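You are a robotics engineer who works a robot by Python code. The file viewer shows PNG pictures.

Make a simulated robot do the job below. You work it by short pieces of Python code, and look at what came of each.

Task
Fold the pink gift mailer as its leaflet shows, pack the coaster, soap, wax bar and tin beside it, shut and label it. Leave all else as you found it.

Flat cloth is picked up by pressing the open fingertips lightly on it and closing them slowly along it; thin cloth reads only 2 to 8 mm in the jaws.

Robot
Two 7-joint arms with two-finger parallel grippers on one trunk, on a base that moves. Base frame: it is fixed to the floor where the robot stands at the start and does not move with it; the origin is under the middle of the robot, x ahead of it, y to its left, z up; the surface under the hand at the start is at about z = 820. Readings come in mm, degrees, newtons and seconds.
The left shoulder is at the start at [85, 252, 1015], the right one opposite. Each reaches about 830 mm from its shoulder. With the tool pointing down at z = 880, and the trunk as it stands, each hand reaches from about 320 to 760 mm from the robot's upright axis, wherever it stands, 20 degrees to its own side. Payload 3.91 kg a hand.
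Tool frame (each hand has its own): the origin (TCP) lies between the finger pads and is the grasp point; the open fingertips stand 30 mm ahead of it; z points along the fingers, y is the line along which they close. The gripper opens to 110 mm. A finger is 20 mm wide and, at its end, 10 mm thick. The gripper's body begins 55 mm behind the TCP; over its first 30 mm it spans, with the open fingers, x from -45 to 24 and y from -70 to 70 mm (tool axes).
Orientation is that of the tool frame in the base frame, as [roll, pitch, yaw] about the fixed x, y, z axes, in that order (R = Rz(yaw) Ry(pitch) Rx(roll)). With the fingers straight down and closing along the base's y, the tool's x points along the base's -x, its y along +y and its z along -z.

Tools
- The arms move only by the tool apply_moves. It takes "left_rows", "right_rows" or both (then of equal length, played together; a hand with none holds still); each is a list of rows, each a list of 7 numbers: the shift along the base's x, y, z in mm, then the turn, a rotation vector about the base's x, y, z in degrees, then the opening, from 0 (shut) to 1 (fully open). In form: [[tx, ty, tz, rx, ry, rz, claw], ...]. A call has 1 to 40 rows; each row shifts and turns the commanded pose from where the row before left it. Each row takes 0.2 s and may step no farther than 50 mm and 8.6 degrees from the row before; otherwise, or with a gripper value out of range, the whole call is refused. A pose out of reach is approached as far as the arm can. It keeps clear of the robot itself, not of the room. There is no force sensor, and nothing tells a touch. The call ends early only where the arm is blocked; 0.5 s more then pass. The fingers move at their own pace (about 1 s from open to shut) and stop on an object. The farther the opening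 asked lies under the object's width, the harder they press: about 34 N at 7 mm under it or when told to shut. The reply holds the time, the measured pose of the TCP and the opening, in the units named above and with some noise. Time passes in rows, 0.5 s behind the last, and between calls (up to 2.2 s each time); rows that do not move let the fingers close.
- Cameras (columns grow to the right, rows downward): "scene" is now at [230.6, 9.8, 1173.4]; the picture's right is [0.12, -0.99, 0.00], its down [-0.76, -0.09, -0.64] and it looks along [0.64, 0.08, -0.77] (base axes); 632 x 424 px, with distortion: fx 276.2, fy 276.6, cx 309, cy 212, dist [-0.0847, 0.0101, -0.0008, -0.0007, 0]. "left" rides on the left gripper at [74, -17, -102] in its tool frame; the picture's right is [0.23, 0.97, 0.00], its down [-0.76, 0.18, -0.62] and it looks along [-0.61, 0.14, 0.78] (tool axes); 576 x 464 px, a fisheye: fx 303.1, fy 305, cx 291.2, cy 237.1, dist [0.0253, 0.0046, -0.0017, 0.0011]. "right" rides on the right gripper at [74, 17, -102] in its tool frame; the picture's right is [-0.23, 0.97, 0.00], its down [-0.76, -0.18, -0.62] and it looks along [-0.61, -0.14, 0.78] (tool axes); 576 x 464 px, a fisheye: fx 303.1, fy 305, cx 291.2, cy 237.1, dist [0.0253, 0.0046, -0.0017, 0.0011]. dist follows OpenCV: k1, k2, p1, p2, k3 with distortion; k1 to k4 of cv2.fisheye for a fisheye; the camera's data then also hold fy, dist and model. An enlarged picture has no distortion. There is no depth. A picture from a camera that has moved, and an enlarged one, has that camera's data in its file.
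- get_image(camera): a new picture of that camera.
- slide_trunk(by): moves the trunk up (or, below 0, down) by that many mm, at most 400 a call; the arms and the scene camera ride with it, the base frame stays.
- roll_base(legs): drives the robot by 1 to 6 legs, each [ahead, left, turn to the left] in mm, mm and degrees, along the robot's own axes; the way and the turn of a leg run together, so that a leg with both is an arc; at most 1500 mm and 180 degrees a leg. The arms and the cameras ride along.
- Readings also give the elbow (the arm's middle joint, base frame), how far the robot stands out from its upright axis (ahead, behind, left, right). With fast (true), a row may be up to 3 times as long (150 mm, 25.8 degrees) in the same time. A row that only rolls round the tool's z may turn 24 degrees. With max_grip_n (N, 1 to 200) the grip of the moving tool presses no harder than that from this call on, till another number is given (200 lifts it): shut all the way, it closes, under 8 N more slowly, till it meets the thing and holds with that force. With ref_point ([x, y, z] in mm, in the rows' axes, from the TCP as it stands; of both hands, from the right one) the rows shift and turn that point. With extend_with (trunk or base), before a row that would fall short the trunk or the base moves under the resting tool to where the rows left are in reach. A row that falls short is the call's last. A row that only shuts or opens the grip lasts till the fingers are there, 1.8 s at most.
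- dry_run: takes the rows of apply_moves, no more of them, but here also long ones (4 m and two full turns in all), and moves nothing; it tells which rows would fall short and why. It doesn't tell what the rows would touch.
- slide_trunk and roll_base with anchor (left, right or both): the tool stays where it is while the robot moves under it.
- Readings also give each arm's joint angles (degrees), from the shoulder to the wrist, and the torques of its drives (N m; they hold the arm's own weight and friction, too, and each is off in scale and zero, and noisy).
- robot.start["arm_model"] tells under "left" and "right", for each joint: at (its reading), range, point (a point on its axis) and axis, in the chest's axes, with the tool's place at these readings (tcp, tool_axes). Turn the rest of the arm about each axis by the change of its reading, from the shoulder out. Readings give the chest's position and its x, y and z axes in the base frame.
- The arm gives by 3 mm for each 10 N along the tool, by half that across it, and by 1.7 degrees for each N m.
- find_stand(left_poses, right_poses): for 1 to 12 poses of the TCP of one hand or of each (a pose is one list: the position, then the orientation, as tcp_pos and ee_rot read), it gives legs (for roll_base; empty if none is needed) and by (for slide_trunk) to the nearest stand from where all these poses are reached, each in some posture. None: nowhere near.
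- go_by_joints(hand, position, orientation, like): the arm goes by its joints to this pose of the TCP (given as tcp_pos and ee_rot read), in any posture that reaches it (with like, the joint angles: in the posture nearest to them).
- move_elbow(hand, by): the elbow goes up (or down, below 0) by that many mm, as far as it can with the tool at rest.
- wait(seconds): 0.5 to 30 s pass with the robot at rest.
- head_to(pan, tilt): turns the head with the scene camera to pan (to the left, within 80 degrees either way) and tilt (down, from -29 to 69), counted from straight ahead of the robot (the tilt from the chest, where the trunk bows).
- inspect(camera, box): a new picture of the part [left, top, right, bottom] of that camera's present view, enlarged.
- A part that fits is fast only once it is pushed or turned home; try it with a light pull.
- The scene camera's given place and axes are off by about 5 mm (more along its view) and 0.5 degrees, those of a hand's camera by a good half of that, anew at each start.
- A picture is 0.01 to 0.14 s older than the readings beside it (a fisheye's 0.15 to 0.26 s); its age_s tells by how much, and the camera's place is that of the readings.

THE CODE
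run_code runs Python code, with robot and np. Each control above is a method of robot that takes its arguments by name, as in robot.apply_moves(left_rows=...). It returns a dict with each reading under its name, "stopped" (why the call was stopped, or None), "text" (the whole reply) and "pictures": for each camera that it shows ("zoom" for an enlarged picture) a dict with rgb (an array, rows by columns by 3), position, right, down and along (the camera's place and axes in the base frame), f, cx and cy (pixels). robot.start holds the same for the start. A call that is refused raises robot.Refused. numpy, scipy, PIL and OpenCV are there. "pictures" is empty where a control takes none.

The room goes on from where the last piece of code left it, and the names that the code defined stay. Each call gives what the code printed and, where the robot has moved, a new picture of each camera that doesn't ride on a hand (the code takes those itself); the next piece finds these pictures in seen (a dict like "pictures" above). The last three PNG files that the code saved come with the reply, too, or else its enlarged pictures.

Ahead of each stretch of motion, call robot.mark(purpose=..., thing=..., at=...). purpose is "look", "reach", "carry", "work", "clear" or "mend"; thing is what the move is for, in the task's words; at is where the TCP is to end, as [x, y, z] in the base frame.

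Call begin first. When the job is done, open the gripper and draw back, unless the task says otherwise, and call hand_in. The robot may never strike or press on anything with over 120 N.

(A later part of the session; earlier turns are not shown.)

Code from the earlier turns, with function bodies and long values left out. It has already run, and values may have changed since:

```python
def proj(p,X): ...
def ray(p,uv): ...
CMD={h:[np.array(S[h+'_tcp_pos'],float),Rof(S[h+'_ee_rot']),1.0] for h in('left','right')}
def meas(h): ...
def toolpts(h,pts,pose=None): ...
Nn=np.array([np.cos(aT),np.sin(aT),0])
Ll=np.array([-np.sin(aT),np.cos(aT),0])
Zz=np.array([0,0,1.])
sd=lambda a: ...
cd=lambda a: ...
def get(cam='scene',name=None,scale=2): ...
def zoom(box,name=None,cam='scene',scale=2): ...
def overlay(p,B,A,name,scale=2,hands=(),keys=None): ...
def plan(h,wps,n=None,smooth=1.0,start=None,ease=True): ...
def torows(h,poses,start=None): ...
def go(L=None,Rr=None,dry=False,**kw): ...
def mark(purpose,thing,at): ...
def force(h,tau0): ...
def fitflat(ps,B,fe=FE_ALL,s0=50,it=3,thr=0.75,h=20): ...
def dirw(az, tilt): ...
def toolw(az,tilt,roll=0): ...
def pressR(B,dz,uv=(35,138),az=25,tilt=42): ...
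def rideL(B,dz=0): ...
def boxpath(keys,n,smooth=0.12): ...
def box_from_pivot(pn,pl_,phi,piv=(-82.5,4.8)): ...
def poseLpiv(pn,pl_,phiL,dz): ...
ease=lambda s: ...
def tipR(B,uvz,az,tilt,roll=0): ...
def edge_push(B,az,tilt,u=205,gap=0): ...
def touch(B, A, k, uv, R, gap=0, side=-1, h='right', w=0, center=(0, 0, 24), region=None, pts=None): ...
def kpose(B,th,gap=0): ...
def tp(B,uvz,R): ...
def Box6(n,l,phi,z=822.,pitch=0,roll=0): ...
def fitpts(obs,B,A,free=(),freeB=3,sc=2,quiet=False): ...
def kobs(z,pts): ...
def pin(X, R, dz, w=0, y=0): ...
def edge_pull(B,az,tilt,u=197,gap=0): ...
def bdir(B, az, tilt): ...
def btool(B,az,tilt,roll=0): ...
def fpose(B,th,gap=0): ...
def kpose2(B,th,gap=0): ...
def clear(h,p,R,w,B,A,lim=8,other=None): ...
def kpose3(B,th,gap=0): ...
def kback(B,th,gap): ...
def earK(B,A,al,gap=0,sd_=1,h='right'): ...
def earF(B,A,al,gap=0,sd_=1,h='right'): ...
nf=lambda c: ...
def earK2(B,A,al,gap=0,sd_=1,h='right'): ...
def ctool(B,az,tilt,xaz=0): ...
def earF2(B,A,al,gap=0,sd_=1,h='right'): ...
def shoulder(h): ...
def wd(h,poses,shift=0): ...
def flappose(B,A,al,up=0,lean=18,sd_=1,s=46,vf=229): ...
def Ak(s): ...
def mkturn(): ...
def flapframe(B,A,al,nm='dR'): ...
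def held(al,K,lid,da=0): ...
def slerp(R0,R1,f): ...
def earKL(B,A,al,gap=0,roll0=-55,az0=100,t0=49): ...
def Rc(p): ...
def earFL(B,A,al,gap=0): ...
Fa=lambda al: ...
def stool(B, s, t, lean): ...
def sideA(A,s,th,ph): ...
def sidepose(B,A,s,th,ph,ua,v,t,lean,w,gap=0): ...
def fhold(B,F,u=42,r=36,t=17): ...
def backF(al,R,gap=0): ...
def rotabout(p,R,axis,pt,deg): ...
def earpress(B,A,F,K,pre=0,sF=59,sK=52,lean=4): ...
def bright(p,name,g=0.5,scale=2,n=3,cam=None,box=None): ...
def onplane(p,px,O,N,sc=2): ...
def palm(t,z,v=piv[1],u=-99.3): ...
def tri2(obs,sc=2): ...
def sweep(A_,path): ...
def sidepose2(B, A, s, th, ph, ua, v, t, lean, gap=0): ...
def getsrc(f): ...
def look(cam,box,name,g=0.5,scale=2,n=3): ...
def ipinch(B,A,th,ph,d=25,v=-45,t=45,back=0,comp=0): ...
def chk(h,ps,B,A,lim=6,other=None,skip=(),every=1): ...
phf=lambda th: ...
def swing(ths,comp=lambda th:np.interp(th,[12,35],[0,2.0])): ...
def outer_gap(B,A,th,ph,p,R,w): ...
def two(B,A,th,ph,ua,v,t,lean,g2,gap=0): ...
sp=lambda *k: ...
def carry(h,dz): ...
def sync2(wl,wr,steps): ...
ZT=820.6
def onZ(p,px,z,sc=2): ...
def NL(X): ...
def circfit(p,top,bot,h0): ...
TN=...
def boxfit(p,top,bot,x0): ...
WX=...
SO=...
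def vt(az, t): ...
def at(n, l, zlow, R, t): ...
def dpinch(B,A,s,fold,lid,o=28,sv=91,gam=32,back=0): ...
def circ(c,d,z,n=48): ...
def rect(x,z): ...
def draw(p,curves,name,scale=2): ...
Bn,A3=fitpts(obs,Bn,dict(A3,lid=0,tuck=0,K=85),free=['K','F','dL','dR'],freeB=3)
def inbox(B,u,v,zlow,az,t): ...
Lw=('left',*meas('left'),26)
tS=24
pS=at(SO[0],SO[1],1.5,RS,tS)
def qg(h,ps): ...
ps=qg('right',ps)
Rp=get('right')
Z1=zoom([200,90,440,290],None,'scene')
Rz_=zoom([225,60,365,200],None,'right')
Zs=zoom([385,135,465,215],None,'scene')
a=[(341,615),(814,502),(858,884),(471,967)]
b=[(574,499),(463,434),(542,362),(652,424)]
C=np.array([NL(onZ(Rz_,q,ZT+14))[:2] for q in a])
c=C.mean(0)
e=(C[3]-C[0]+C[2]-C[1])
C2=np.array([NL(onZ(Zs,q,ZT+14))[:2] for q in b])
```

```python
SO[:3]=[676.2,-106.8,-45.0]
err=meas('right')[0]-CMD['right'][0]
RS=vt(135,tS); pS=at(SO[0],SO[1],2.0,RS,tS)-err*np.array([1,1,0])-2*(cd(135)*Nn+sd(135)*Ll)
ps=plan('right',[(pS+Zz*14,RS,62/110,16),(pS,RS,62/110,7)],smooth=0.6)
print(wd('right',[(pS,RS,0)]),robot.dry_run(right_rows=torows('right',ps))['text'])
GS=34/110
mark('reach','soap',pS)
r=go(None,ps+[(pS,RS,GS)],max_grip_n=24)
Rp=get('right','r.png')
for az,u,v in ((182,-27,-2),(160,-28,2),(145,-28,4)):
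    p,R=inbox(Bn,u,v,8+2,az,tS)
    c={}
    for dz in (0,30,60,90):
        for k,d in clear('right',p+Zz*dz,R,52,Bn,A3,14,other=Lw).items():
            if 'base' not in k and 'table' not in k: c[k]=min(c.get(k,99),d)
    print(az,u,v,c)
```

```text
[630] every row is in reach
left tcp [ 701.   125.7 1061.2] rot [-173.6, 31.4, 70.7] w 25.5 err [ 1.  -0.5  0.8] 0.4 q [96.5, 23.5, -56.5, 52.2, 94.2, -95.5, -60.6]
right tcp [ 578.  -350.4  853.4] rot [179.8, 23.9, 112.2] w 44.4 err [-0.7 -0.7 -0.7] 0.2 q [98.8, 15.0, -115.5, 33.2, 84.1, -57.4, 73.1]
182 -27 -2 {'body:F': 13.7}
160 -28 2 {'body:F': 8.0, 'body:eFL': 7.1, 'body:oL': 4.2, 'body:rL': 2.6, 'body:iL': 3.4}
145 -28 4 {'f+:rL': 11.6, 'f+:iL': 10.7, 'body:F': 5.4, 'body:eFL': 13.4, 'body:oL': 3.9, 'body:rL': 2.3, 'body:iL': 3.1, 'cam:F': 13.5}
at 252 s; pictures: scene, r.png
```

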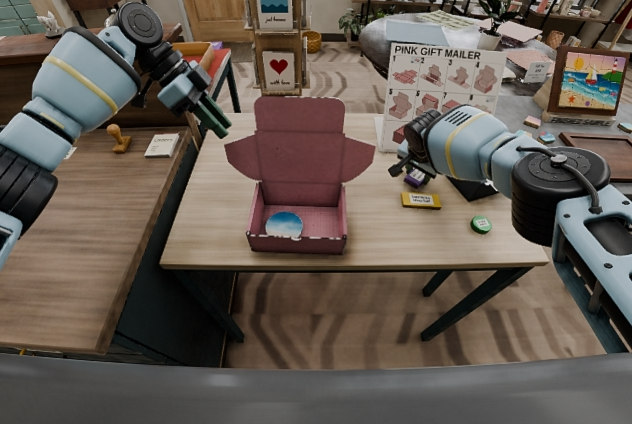

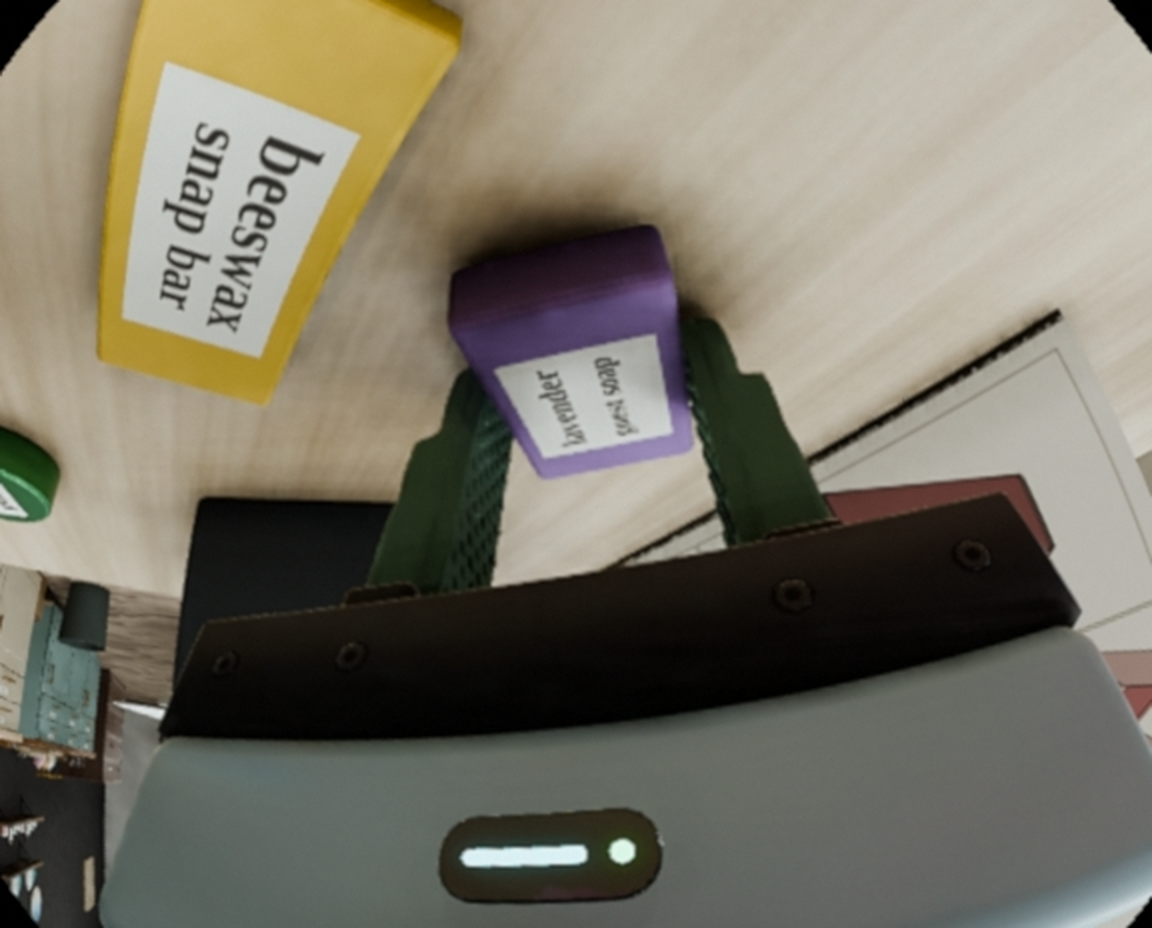

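```python
pP,RP=inbox(Bn,-28,1,8+1.3,182.4,tS)
v2=inbox(Bn,285,45,85,150,tS); v3=inbox(Bn,165,0,100,172,tS)
ps=plan('right',[(pS+Zz*32-Nn*6,RS,GS,18),(v2[0],v2[1],GS,38),(v3[0],v3[1],GS,42),(pP+Zz*90+Bn.d(12,0,0),RP,GS,42),(pP+Zz*60,RP,GS,26),(pP+Zz*12,RP,GS,24),(pP,RP,GS,6)],smooth=0.8)
chk('right',ps,Bn,A3,18,other=Lw)
tx=robot.dry_run(right_rows=torows('right',ps))['text']; print(tx)
if 'every row' in tx:
    mark('carry','soap',pP)
    r=go(None,ps)
    Rp=get('right','r.png')
    Z1=zoom([200,90,440,290],None,'scene'); overlay(Z1,Bn,A3,'ov.png',hands=['right'])
```

```text
0 tip [325. 186.  11.] w 34 {'f+:table': 8.6, 'f-:table': 8.6}
1 tip [325. 183.  27.] w 34 {}
2 tip [320. 166.  42.] w 34 {}
3 tip [311. 133.  56.] w 34 {}
4 tip [301. 100.  69.] w 34 {}
5 tip [291.  67.  82.] w 34 {}
6 tip [269.  41.  91.] w 34 {}
7 tip [231.  25.  97.] w 34 {}
8 tip [191.  10. 102.] w 34 {}
9 tip [150.   1. 105.] w 34 {}
10 tip [109.   0. 105.] w 34 {}
11 tip [ 67.   1. 105.] w 34 {}
12 tip [ 25.   1. 105.] w 34 {}
13 tip [-10.   1.  99.] w 34 {}
14 tip [-25.   1.  80.] w 34 {}
15 tip [-28.   1.  56.] w 34 {}
16 tip [-28.   1.  34.] w 34 {}
17 tip [-28.   1.  22.] w 34 {'f+:base': 17.8, 'f-:base': 17.8}
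18 tip [-28.   1.  17.] w 34 {'f+:base': 12.5, 'f+:table': 14.2, 'f-:base': 12.5, 'f-:table': 14.2, 'body:F': 16.7, 'body:rL': 16.5, 'body:iL': 15.8}
19 tip [-28.   1.  14.] w 34 {'f+:base': 10.3, 'f+:table': 12.0, 'f-:base': 10.3, 'f-:table': 12.0, 'body:F': 16.0, 'body:rL': 16.1, 'body:iL': 15.3}
every row is in reach
left tcp [ 700.6  125.8 1061.6] rot [-173.9, 31.5, 70.5] w 25.5 err [ 0.6 -0.4  1.2] 0.2 q [96.6, 23.7, -56.4, 52.6, 94.2, -95.4, -60.5]
right tcp [553.4  41.9 865.1] rot [179.8, 23.8, 159.4] w 44.0 err [ 0.  -0.2  1.3] 0.3 q [108.2, -0.5, -119.9, 81.1, 66.8, -58.2, 92.3]
at 256 s; pictures: scene, r.png, ov.png
```

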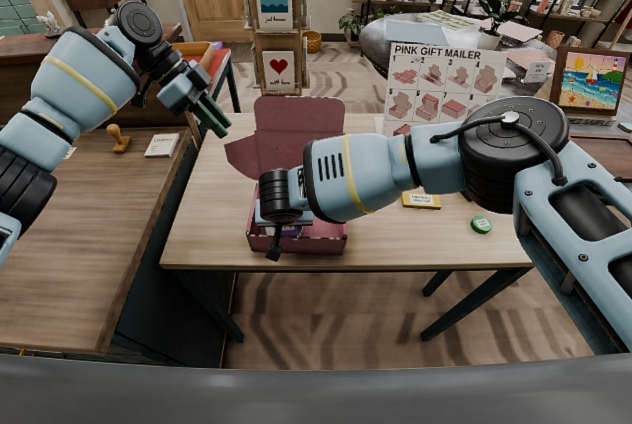

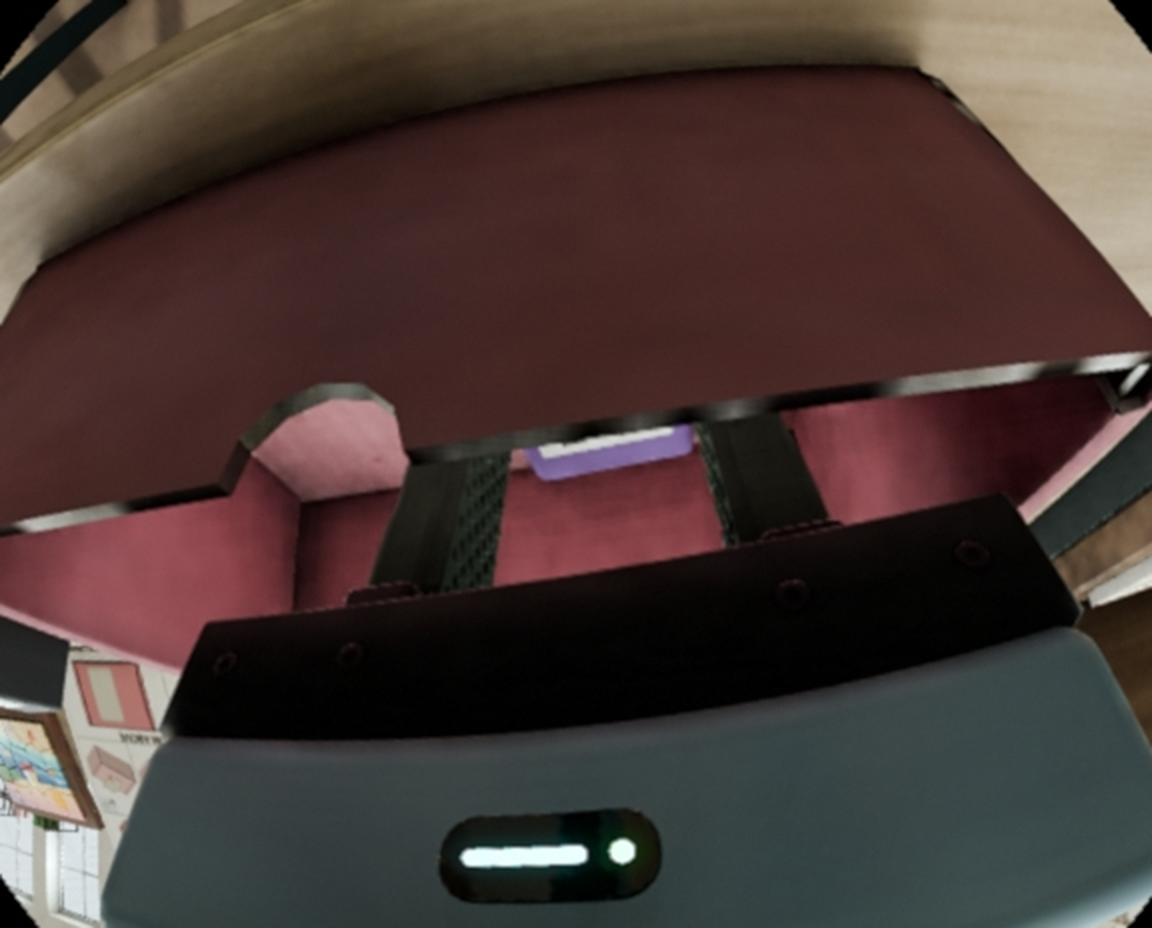

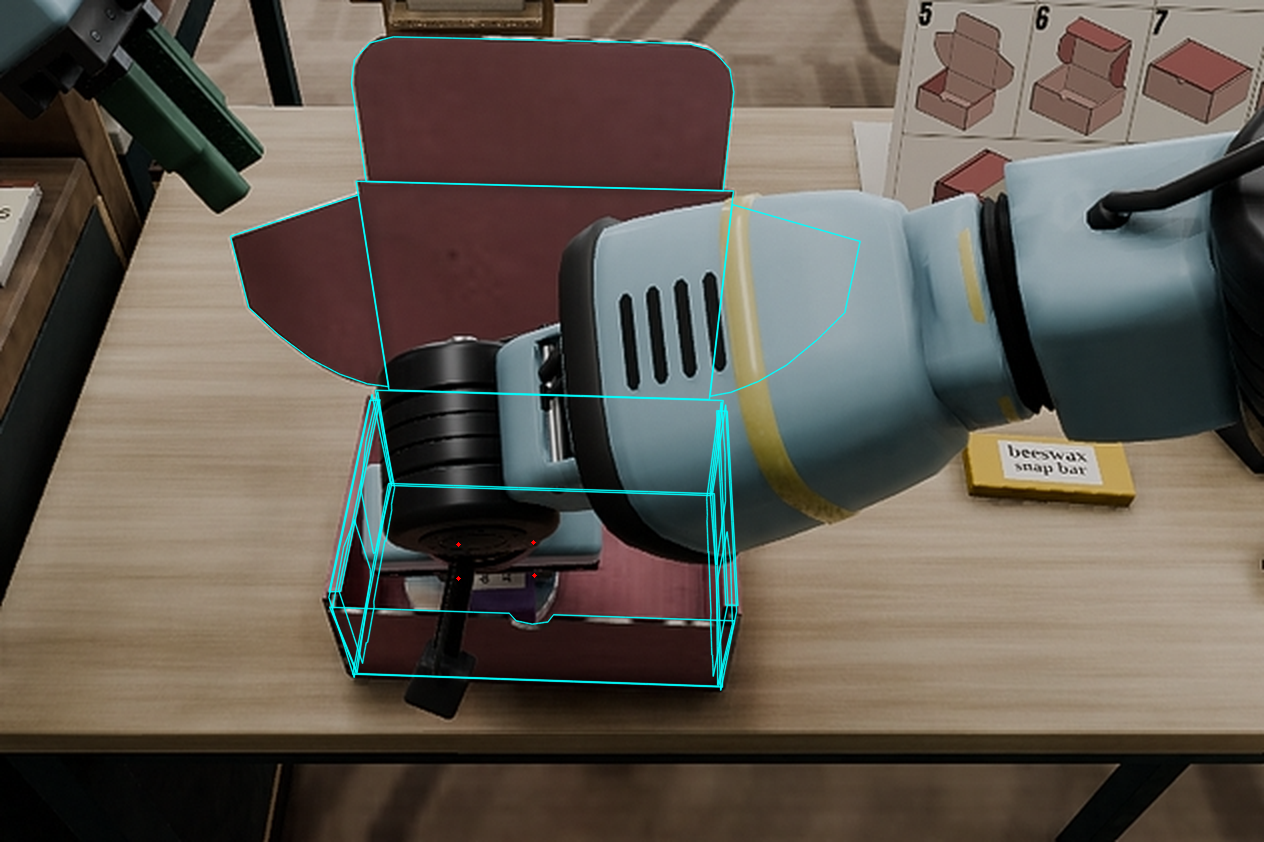

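```python
tW=6; RW=vt(264.7,tW); WX[:2]=[586.0,-91.5]; pW=at(WX[0],WX[1],1.5,RW,tW)
G0=54/110
v2=tp(Bn,(150,2,106),slerp(RP,RW,0.55)); v3=tp(Bn,(270,40,85),slerp(RP,RW,0.9))
st=(pP,RP,G0)
ps=[(pP-Zz*0.8,RP,G0)]+qg('right',plan('right',[(pP+Zz*50,RP,G0,26),(pP+Zz*92+Bn.d(14,0,0),slerp(RP,RW,0.06),G0,30),(v2[0],v2[1],G0,42,8.4),(v3[0],v3[1],G0,42,8.4),(pW+Zz*38,RW,64/110,32)],smooth=0.9,start=st))
chk('right',ps,Bn,A3,22,other=Lw); print([round(g*110) for _,_,g in ps]); print(wd('right',[(pW,RW,0)]),clear('right',pW,RW,64,Bn,A3,40))
tx=robot.dry_run(right_rows=torows('right',ps+[(pW,RW,0.5)]))['text']; print(tx)
if 'every row' in tx:
    mark('clear','soap',pP+Zz*92); r=go(None,ps[:1])
    mark('reach','wax bar',pW); r=go(None,ps[1:])
    Rp=get('right'); draw(Rp,[rect(WX,ZT+WX[5])],'r.png')
    Z1=zoom([200,90,440,290],None,'scene'); overlay(Z1,Bn,A3,'ov.png')
```

```text
0 tip [-28.   1.  14.] w 54 {'f+:base': 9.5, 'f+:table': 11.2, 'f-:base': 9.5, 'f-:table': 11.2, 'body:F': 15.7, 'body:eFL': 20.0, 'body:oL': 21.1, 'body:rL': 16.0, 'body:iL': 15.2}
1 tip [-28.   1.  22.] w 54 {'f+:base': 18.1, 'f+:table': 19.8, 'f-:base': 18.1, 'f-:table': 19.8, 'body:F': 19.6, 'body:rL': 18.6, 'body:iL': 18.2}
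2 tip [-28.   1.  42.] w 54 {}
3 tip [-25.   1.  68.] w 54 {}
4 tip [-17.   1.  92.] w 54 {}
5 tip [  3.   1. 105.] w 54 {}
6 tip [ 34.   1. 106.] w 54 {}
7 tip [ 66.   2. 106.] w 54 {}
8 tip [ 97.   2. 106.] w 54 {}
9 tip [129.   2. 106.] w 54 {}
10 tip [162.   7. 103.] w 54 {}
11 tip [194.  16.  98.] w 54 {}
12 tip [226.  26.  93.] w 54 {}
13 tip [257.  37.  86.] w 54 {}
14 tip [280.  53.  74.] w 54 {}
15 tip [296.  73.  58.] w 60 {}
16 tip [309.  89.  44.] w 64 {}
17 tip [314.  95.  39.] w 64 {}
[54, 54, 54, 54, 54, 54, 54, 54, 54, 54, 54, 54, 54, 54, 54, 60, 64, 64]
[603] {'f+:table': 1.8, 'f+:apron': 27.1, 'f-:table': 1.8, 'f-:apron': 27.1}
every row is in reach
left tcp [ 700.7  125.8 1061.3] rot [-173.9, 31.5, 70.5] w 25.5 err [ 0.7 -0.4  0.9] 0.2 q [96.6, 23.7, -56.4, 52.6, 94.2, -95.4, -60.5]
right tcp [552.1  42.8 863.8] rot [179.9, 23.9, 159.6] w 53.9 err [-1.3  0.7  0.8] 0.1 q [108.1, -0.5, -119.9, 81.3, 66.5, -58.3, 92.6]
left tcp [ 701.1  126.  1061.3] rot [-173.9, 31.5, 70.5] w 25.5 err [ 1.1 -0.2  0.9] 0.2 q [96.3, 23.6, -56.5, 52.3, 94.2, -95.3, -60.8]
right tcp [ 500.9 -314.7  889.9] rot [179.8, 5.8, -118.4] w 64.2 err [-2.4 -0.5 -1.1] 0.4 q [105.8, 32.6, -112.1, 56.1, 107.5, -66.9, -65.1]
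at 260 s; pictures: scene, r.png, ov.png
```

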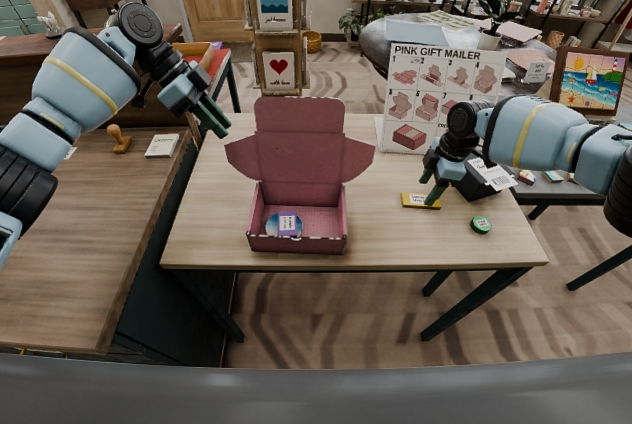

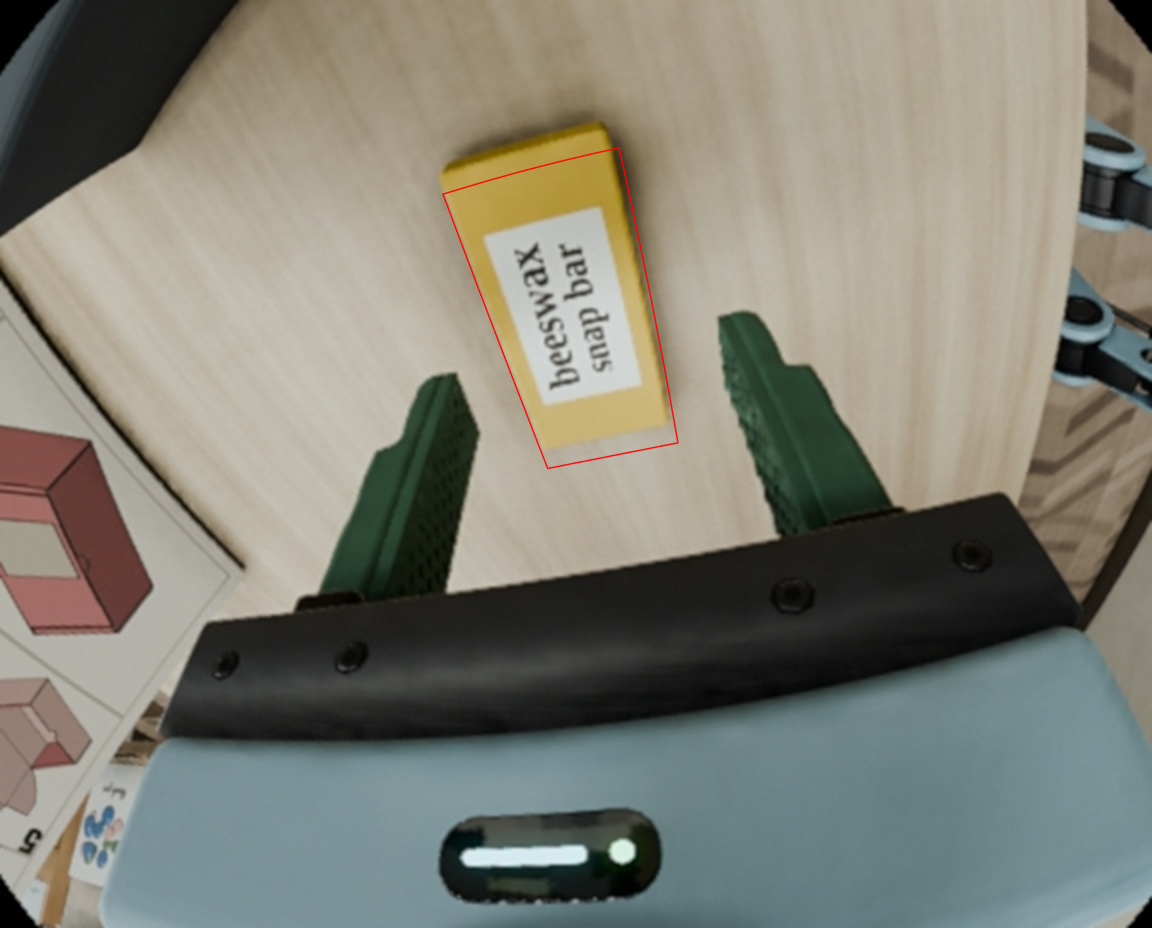

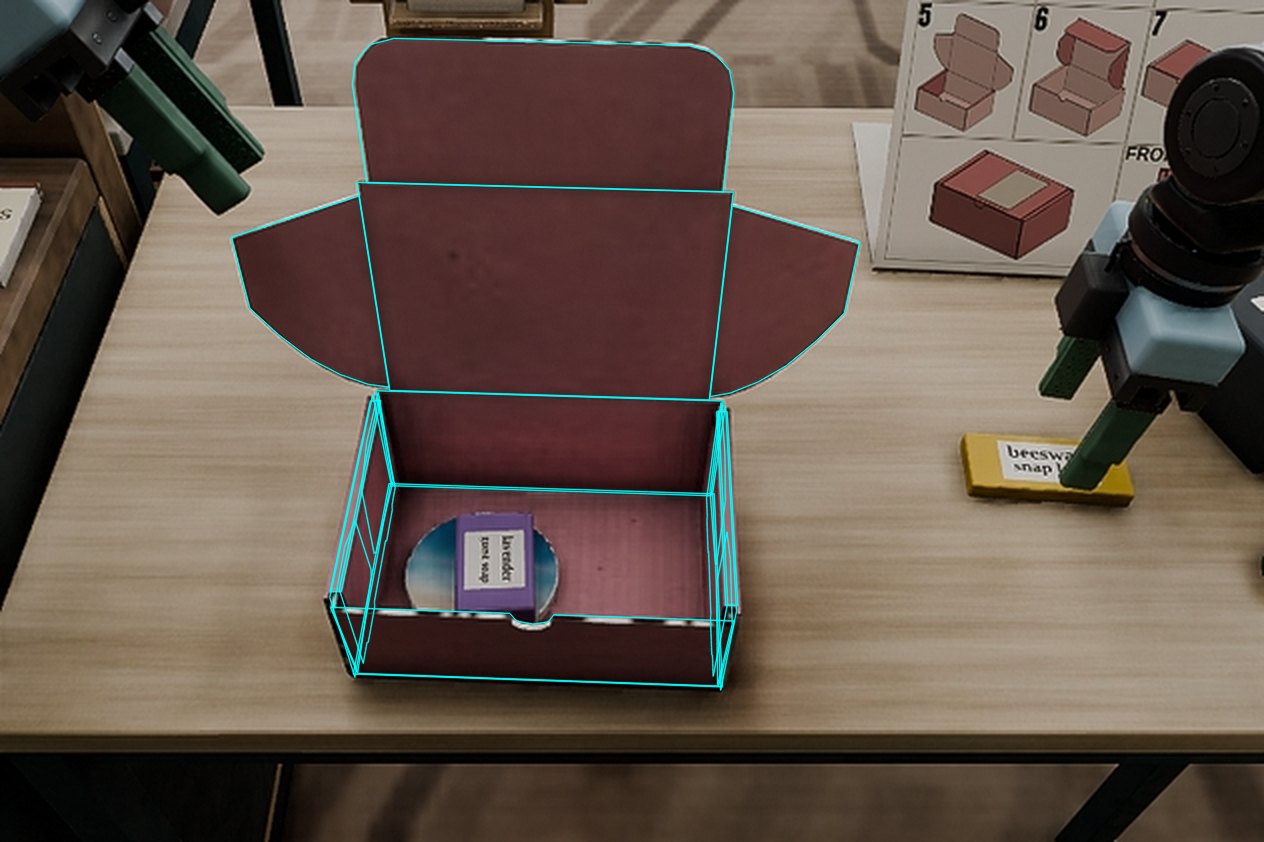

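```python
a=[(483,237),(600,207),(641,385),(543,405)]
C=np.array([NL(onZ(Rp,q,ZT+10.4))[:2] for q in a]); c=C.mean(0); e=(C[3]-C[0]+C[2]-C[1]); print(c,np.degrees(np.arctan2(e[1],e[0])),np.linalg.norm(C[1]-C[0]),np.linalg.norm(C[3]-C[0]))
b=[(453,624),(695,638),(715,736),(471,720)]; C2=np.array([NL(onZ(Zs,q,ZT+10.4))[:2] for q in b]); print(C2.mean(0),np.linalg.norm(C2[3]-C2[0]),np.linalg.norm(C2[1]-C2[0]))
err=meas('right')[0]-CMD['right'][0]
cW=0.75*c+0.25*C2.mean(0)
pW=at(cW[0],cW[1],2.2,RW,tW)-err*np.array([1,1,0])
ps=plan('right',[(pW+Zz*13,RW,64/110,16),(pW,RW,64/110,7)],smooth=0.6)
mark('reach','wax bar',pW)
r=go(None,ps+[(pW,RW,GS)],max_grip_n=24)
Rp=get('right','r.png')
```

```text
[586.33194309 -97.63194273] 84.69955688996654 31.476476234693642 58.32744596607536
[585.80384168 -93.78381464] 32.32744398813521 61.42848876070269
left tcp [ 701.   126.  1061.2] rot [-173.8, 31.6, 70.5] w 25.5 err [ 1.  -0.2  0.8] 0.1 q [96.5, 23.7, -56.5, 52.5, 94.2, -95.4, -60.6]
right tcp [ 500.8 -318.4  853.5] rot [179.8, 5.9, -117.9] w 44.2 err [-3.   0.1 -0.2] 0.3 q [102.2, 30.3, -113.1, 51.1, 108.9, -64.0, -68.5]
at 263 s; pictures: scene, r.png
```

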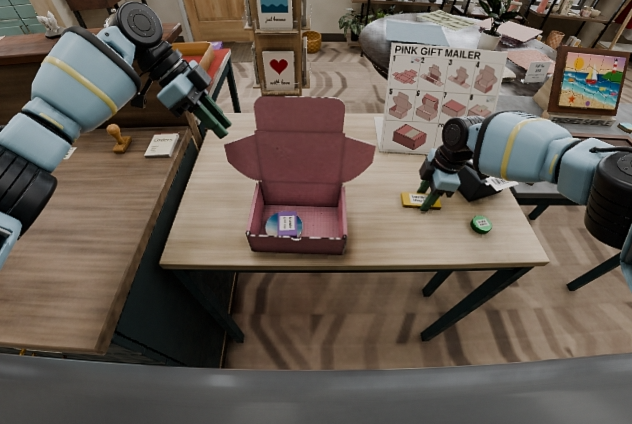

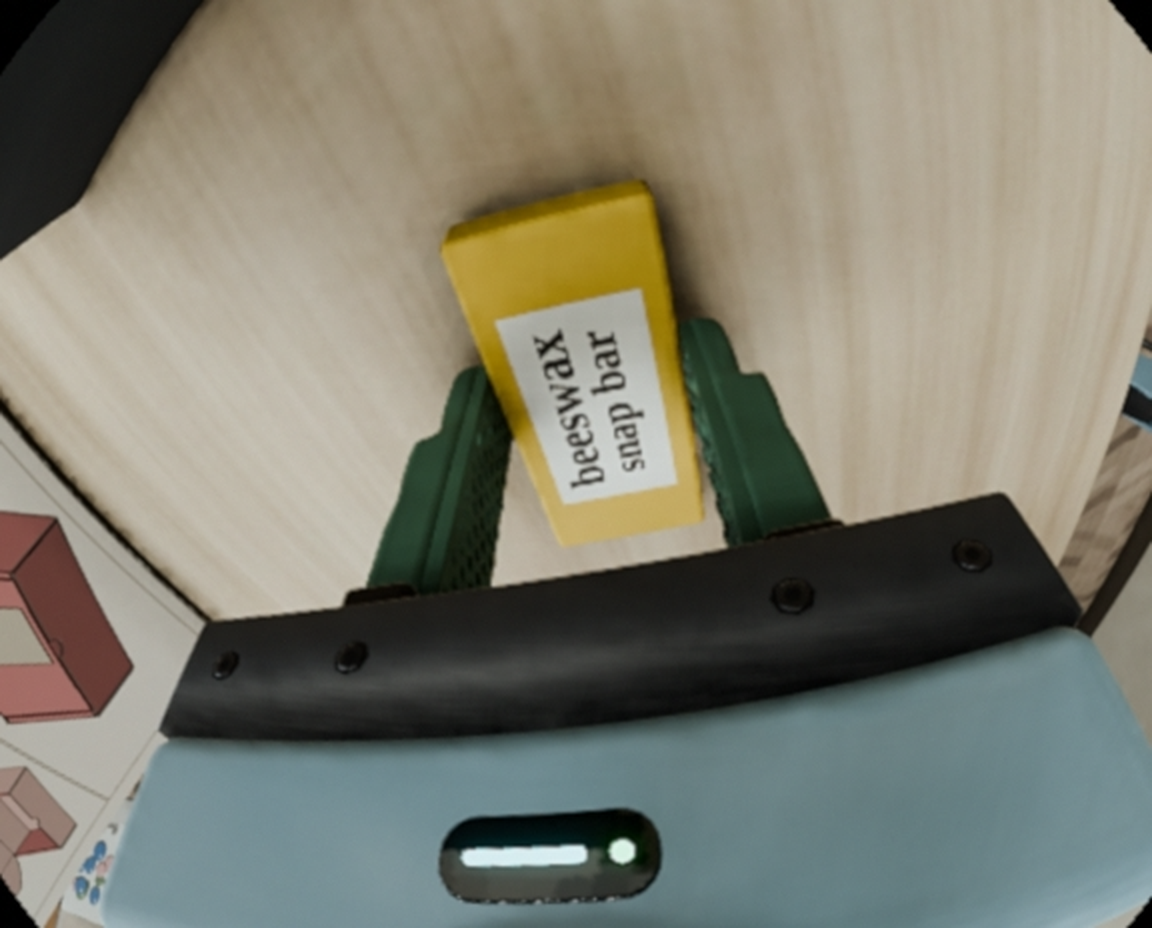

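```python
Rz_=zoom([205,80,370,285],'rz.png','right')
```

```text
at 263 s; pictures: rz.png
```

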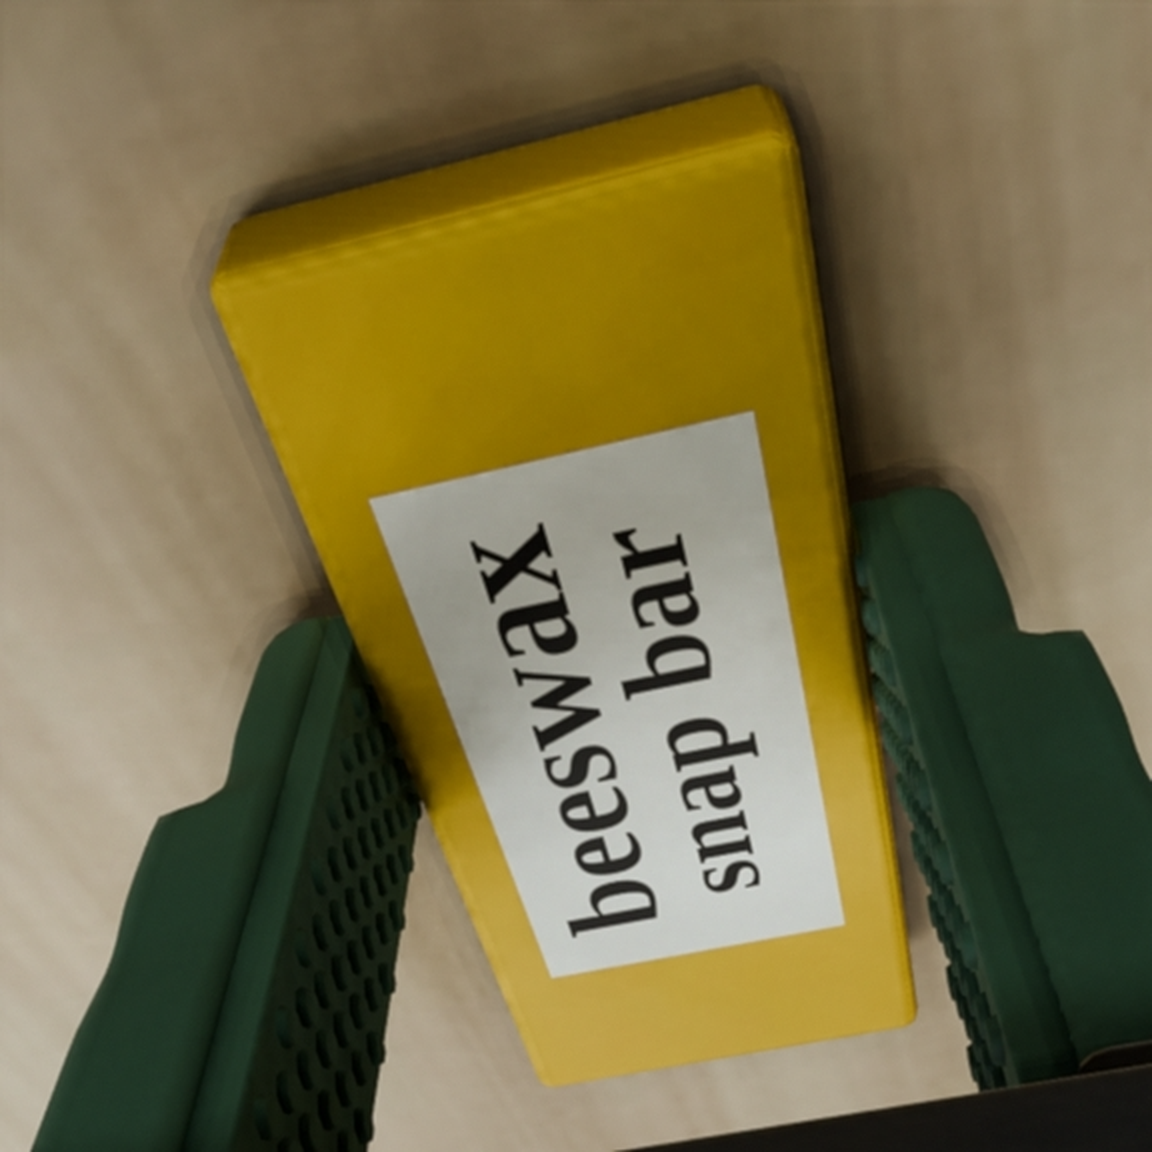

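```python
a2=[(369,499),(753,410),(845,925),(551,978)]
for z in (827,829,831,833):
    C=np.array([NL(onZ(Rz_,q,z))[:2] for q in a2]); E=np.array([NL(onZ(Rz_,q,z-1))[:2] for q in [(208,285),(800,137),(918,1022),(540,1090)]])
    print(z,C.mean(0).round(1),[round(np.linalg.norm(C[i]-C[i-1]),1) for i in range(4)],[round(np.linalg.norm(E[i]-E[i-1]),1) for i in range(4)])
for qa,qb in zip(a2,a):
    d1=ray(Rz_,(np.array(qa)+.5)/2-.5)[0]; o1=np.array(Rz_['position'])
pm,Rm=meas('right'); print('tip',NL(pm+30*Rm[:,2]).round(1))
# fingertip corners as seen, against the model
print((proj(Rz_,toolpts('right',[[10,-22.1,30],[-10,-22.1,30],[10,22.1,30],[-10,22.1,30]]))+.5)*2)
```

```text
827 [585.5 -89.8] [np.float64(62.4), np.float64(33.1), np.float64(62.5), np.float64(33.3)] [np.float64(102.9), np.float64(46.0), np.float64(102.1), np.float64(46.4)]
829 [585.1 -91.3] [np.float64(61.3), np.float64(32.5), np.float64(61.5), np.float64(32.7)] [np.float64(101.1), np.float64(45.3), np.float64(100.4), np.float64(45.6)]
831 [584.7 -92.9] [np.float64(60.3), np.float64(32.0), np.float64(60.4), np.float64(32.1)] [np.float64(99.4), np.float64(44.5), np.float64(98.7), np.float64(44.8)]
833 [584.3 -94.5] [np.float64(59.2), np.float64(31.4), np.float64(59.4), np.float64(31.6)] [np.float64(97.7), np.float64(43.7), np.float64(97.0), np.float64(44.0)]
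tip [585.2 -96.4 823.7]
[[364.61713167 623.30231058]
 [428.00069255 792.92224728]
 [831.96266299 521.84556809]
 [860.3876778  706.65679042]]
at 263 s; pictures: none, as the robot has not moved
```

```python
pP,RP=inbox(Bn,49,0,3.0,182.4,tW)
v2=inbox(Bn,270,40,75,243,tW); v3=inbox(Bn,165,0,102,205,tW)
ps=plan('right',[(pW+Zz*30,RW,GS,18),(v2[0],v2[1],GS,36,8.4),(v3[0],v3[1],GS,40,8.4),(pP+Zz*97+Bn.d(6,0,0),RP,GS,40,8.4),(pP+Zz*65,RP,GS,26),(pP+Zz*12,RP,GS,24),(pP,RP,GS,6)],smooth=0.8)
chk('right',ps,Bn,A3,20,other=Lw)
tx=robot.dry_run(right_rows=torows('right',ps))['text']; print(tx)
if 'every row' in tx:
    mark('carry','wax bar',pP)
    r=go(None,ps)
    Rp=get('right','r.png')
    Z1=zoom([200,90,440,290],None,'scene'); overlay(Z1,Bn,A3,'ov.png',hands=['right'])
```

```text
0 tip [317.  98.   8.] w 34 {'f+:table': 8.8, 'f-:table': 8.8}
1 tip [317.  97.  24.] w 34 {}
2 tip [307.  86.  41.] w 34 {}
3 tip [290.  64.  58.] w 34 {}
4 tip [271.  45.  73.] w 34 {}
5 tip [250.  32.  82.] w 34 {}
6 tip [227.  24.  88.] w 34 {}
7 tip [205.  15.  94.] w 34 {}
8 tip [182.   7. 100.] w 34 {}
9 tip [155.   1. 103.] w 34 {}
10 tip [118.   0. 103.] w 34 {}
11 tip [ 80.   0. 102.] w 34 {}
12 tip [55.  0. 91.] w 34 {'f-:rR': 17.2, 'f-:iR': 17.1}
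13 tip [50.  0. 69.] w 34 {'f-:rR': 17.9, 'f-:iR': 17.7}
14 tip [49.  0. 45.] w 34 {'f-:rR': 16.0, 'f-:iR': 15.1}
15 tip [49.  0. 24.] w 34 {'f-:eFR': 20.0, 'f-:rR': 15.8, 'f-:iR': 14.9}
16 tip [49.  0. 12.] w 34 {'f+:base': 11.3, 'f+:table': 13.0, 'f-:base': 11.3, 'f-:eFR': 19.9, 'f-:oR': 19.6, 'f-:rR': 14.5, 'f-:iR': 13.6, 'f-:table': 13.0, 'body:eFR': 20.0, 'body:oR': 15.3, 'body:rR': 14.4, 'body:iR': 15.3}
17 tip [49.  0.  7.] w 34 {'f+:base': 6.1, 'f+:table': 7.8, 'f-:base': 6.1, 'f-:eFR': 19.2, 'f-:oR': 19.6, 'f-:rR': 14.5, 'f-:iR': 13.6, 'f-:table': 7.8, 'body:eFR': 15.2, 'body:oR': 10.1, 'body:rR': 9.2, 'body:iR': 10.1}
18 tip [49.  0.  5.] w 34 {'f+:base': 4.0, 'f+:table': 5.7, 'f-:base': 4.0, 'f-:eFR': 18.8, 'f-:oR': 19.6, 'f-:rR': 14.5, 'f-:iR': 13.6, 'f-:table': 5.7, 'body:eFR': 13.3, 'body:oR': 8.0, 'body:rR': 7.1, 'body:iR': 8.0}
every row is in reach
left tcp [ 701.   126.  1061.4] rot [-173.9, 31.6, 70.4] w 25.5 err [ 1.  -0.2  1. ] 0.1 q [96.4, 23.6, -56.5, 52.4, 94.2, -95.3, -60.7]
right tcp [527.9 -30.9 856.4] rot [179.5, 5.7, 159.8] w 44.2 err [-0.3 -0.6 -0.5] 0.6 q [110.6, 7.2, -123.6, 76.7, 94.9, -55.3, 66.2]
at 267 s; pictures: scene, r.png, ov.png
```

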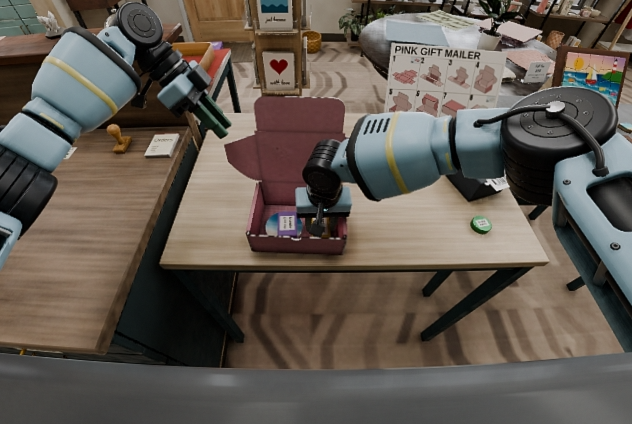

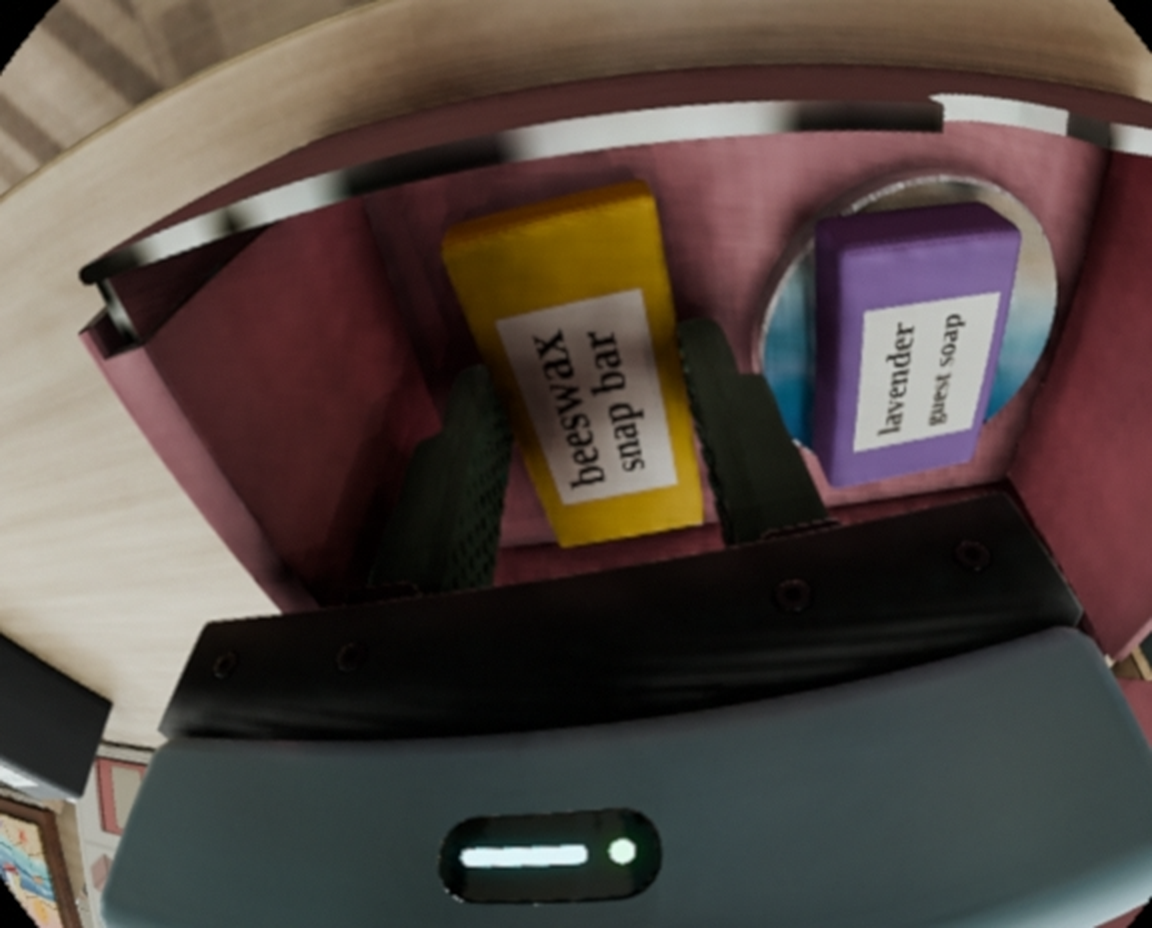

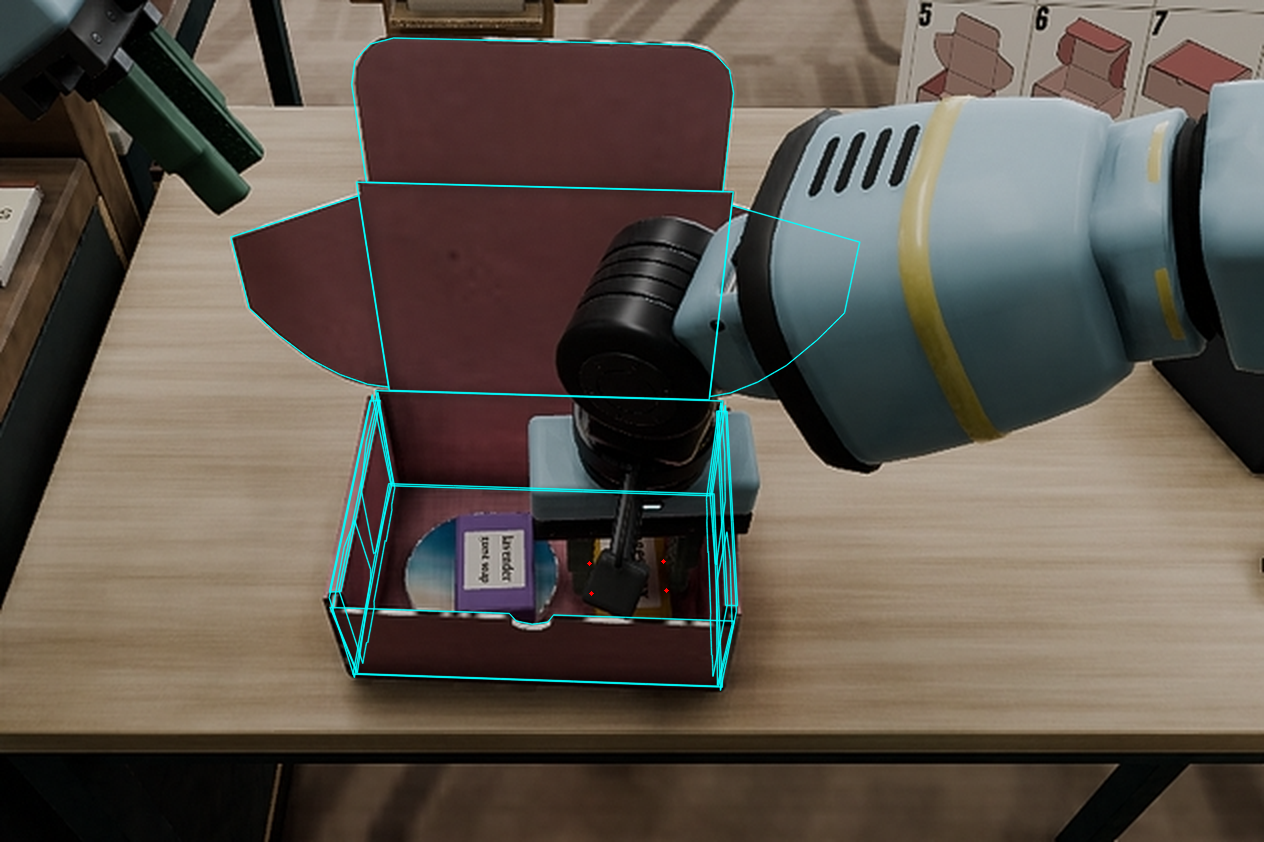

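```python
tT=8; RT=vt(182.4,tT); pT=at(TN[0],TN[1],2,RT,tT)
G0=51/110; st=(pP,RP,G0)
ps=[(pP-Zz*1.0,RP,G0)]+qg('right',plan('right',[(pP+Zz*55,RP,G0,26),(pP+Zz*98+Bn.d(12,0,0),RP,G0,30),(tp(Bn,(170,0,102),RT)[0],RT,G0,44),(pT+Zz*50+Ll*40,RT,66/110,46),(pT+Zz*36,RT,66/110,26)],smooth=0.9,start=st))
chk('right',ps,Bn,A3,22,other=Lw,every=2); print([round(g*110) for _,_,g in ps]); print(wd('right',[(pT,RT,0)]),clear('right',pT,RT,66,Bn,A3,60))
tx=robot.dry_run(right_rows=torows('right',ps+[(pT,RT,0.5)]))['text']; print(tx)
if 'every row' in tx:
    mark('clear','wax bar',pP+Zz*92); r=go(None,ps[:1])
    mark('reach','tin',pT); r=go(None,ps[1:])
    Rp=get('right'); draw(Rp,[circ(TN,2*TN[2],ZT+TN[3])],'r.png')
    Z1=zoom([200,90,440,290],None,'scene'); overlay(Z1,Bn,A3,'ov.png')
```

```text
0 tip [49.  0.  4.] w 51 {'f+:base': 3.0, 'f+:table': 4.7, 'f-:base': 3.0, 'f-:eFR': 10.4, 'f-:eKR': 13.1, 'f-:oR': 11.1, 'f-:rR': 6.0, 'f-:iR': 5.1, 'f-:table': 4.7, 'body:eFR': 12.3, 'body:eKR': 20.4, 'body:oR': 7.0, 'body:rR': 6.1, 'body:iR': 7.0}
2 tip [49.  0. 35.] w 51 {'f-:eFR': 11.7, 'f-:eKR': 13.3, 'f-:oR': 12.5, 'f-:rR': 7.4, 'f-:iR': 6.5}
4 tip [59.  0. 87.] w 51 {'f-:eFR': 21.4, 'f-:eKR': 21.7, 'f-:oR': 10.2, 'f-:rR': 6.6, 'f-:iR': 7.3}
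6 tip [125.   0. 102.] w 51 {'f+:rR': 21.2}
8 tip [212.   4.  93.] w 51 {}
10 tip [300.  11.  75.] w 56 {}
12 tip [387.  18.  57.] w 66 {}
14 tip [442.  22.  41.] w 66 {}
15 tip [450.  22.  38.] w 66 {}
[51, 51, 51, 51, 51, 51, 51, 51, 51, 56, 56, 62, 66, 66, 66, 66]
[530] {'f+:table': 2.3, 'f+:apron': 27.6, 'f-:table': 2.3, 'f-:apron': 27.6, 'body:disp': 51.2}
every row is in reach
left tcp [ 700.9  125.8 1061.2] rot [-173.7, 31.6, 70.6] w 25.5 err [ 0.9 -0.4  0.8] 0.2 q [96.4, 23.6, -56.5, 52.4, 94.2, -95.3, -60.7]
right tcp [525.8 -30.1 854.4] rot [-180.0, 5.8, 159.5] w 51.2 err [-2.4  0.2 -1.5] 0.2 q [110.5, 6.8, -123.7, 76.5, 94.7, -55.5, 66.9]
left tcp [ 700.9  125.9 1061.3] rot [-173.9, 31.6, 70.5] w 25.5 err [ 0.9 -0.3  0.9] 0.1 q [96.7, 23.7, -56.4, 52.7, 94.3, -95.4, -60.5]
right tcp [ 373.8 -403.2  887.8] rot [179.7, 8.0, 159.7] w 66.1 err [-2.3 -0.8 -1.9] 0.3 q [114.9, 57.8, -122.5, 83.2, 94.2, -55.9, 21.5]
at 271 s; pictures: scene, r.png, ov.png
```

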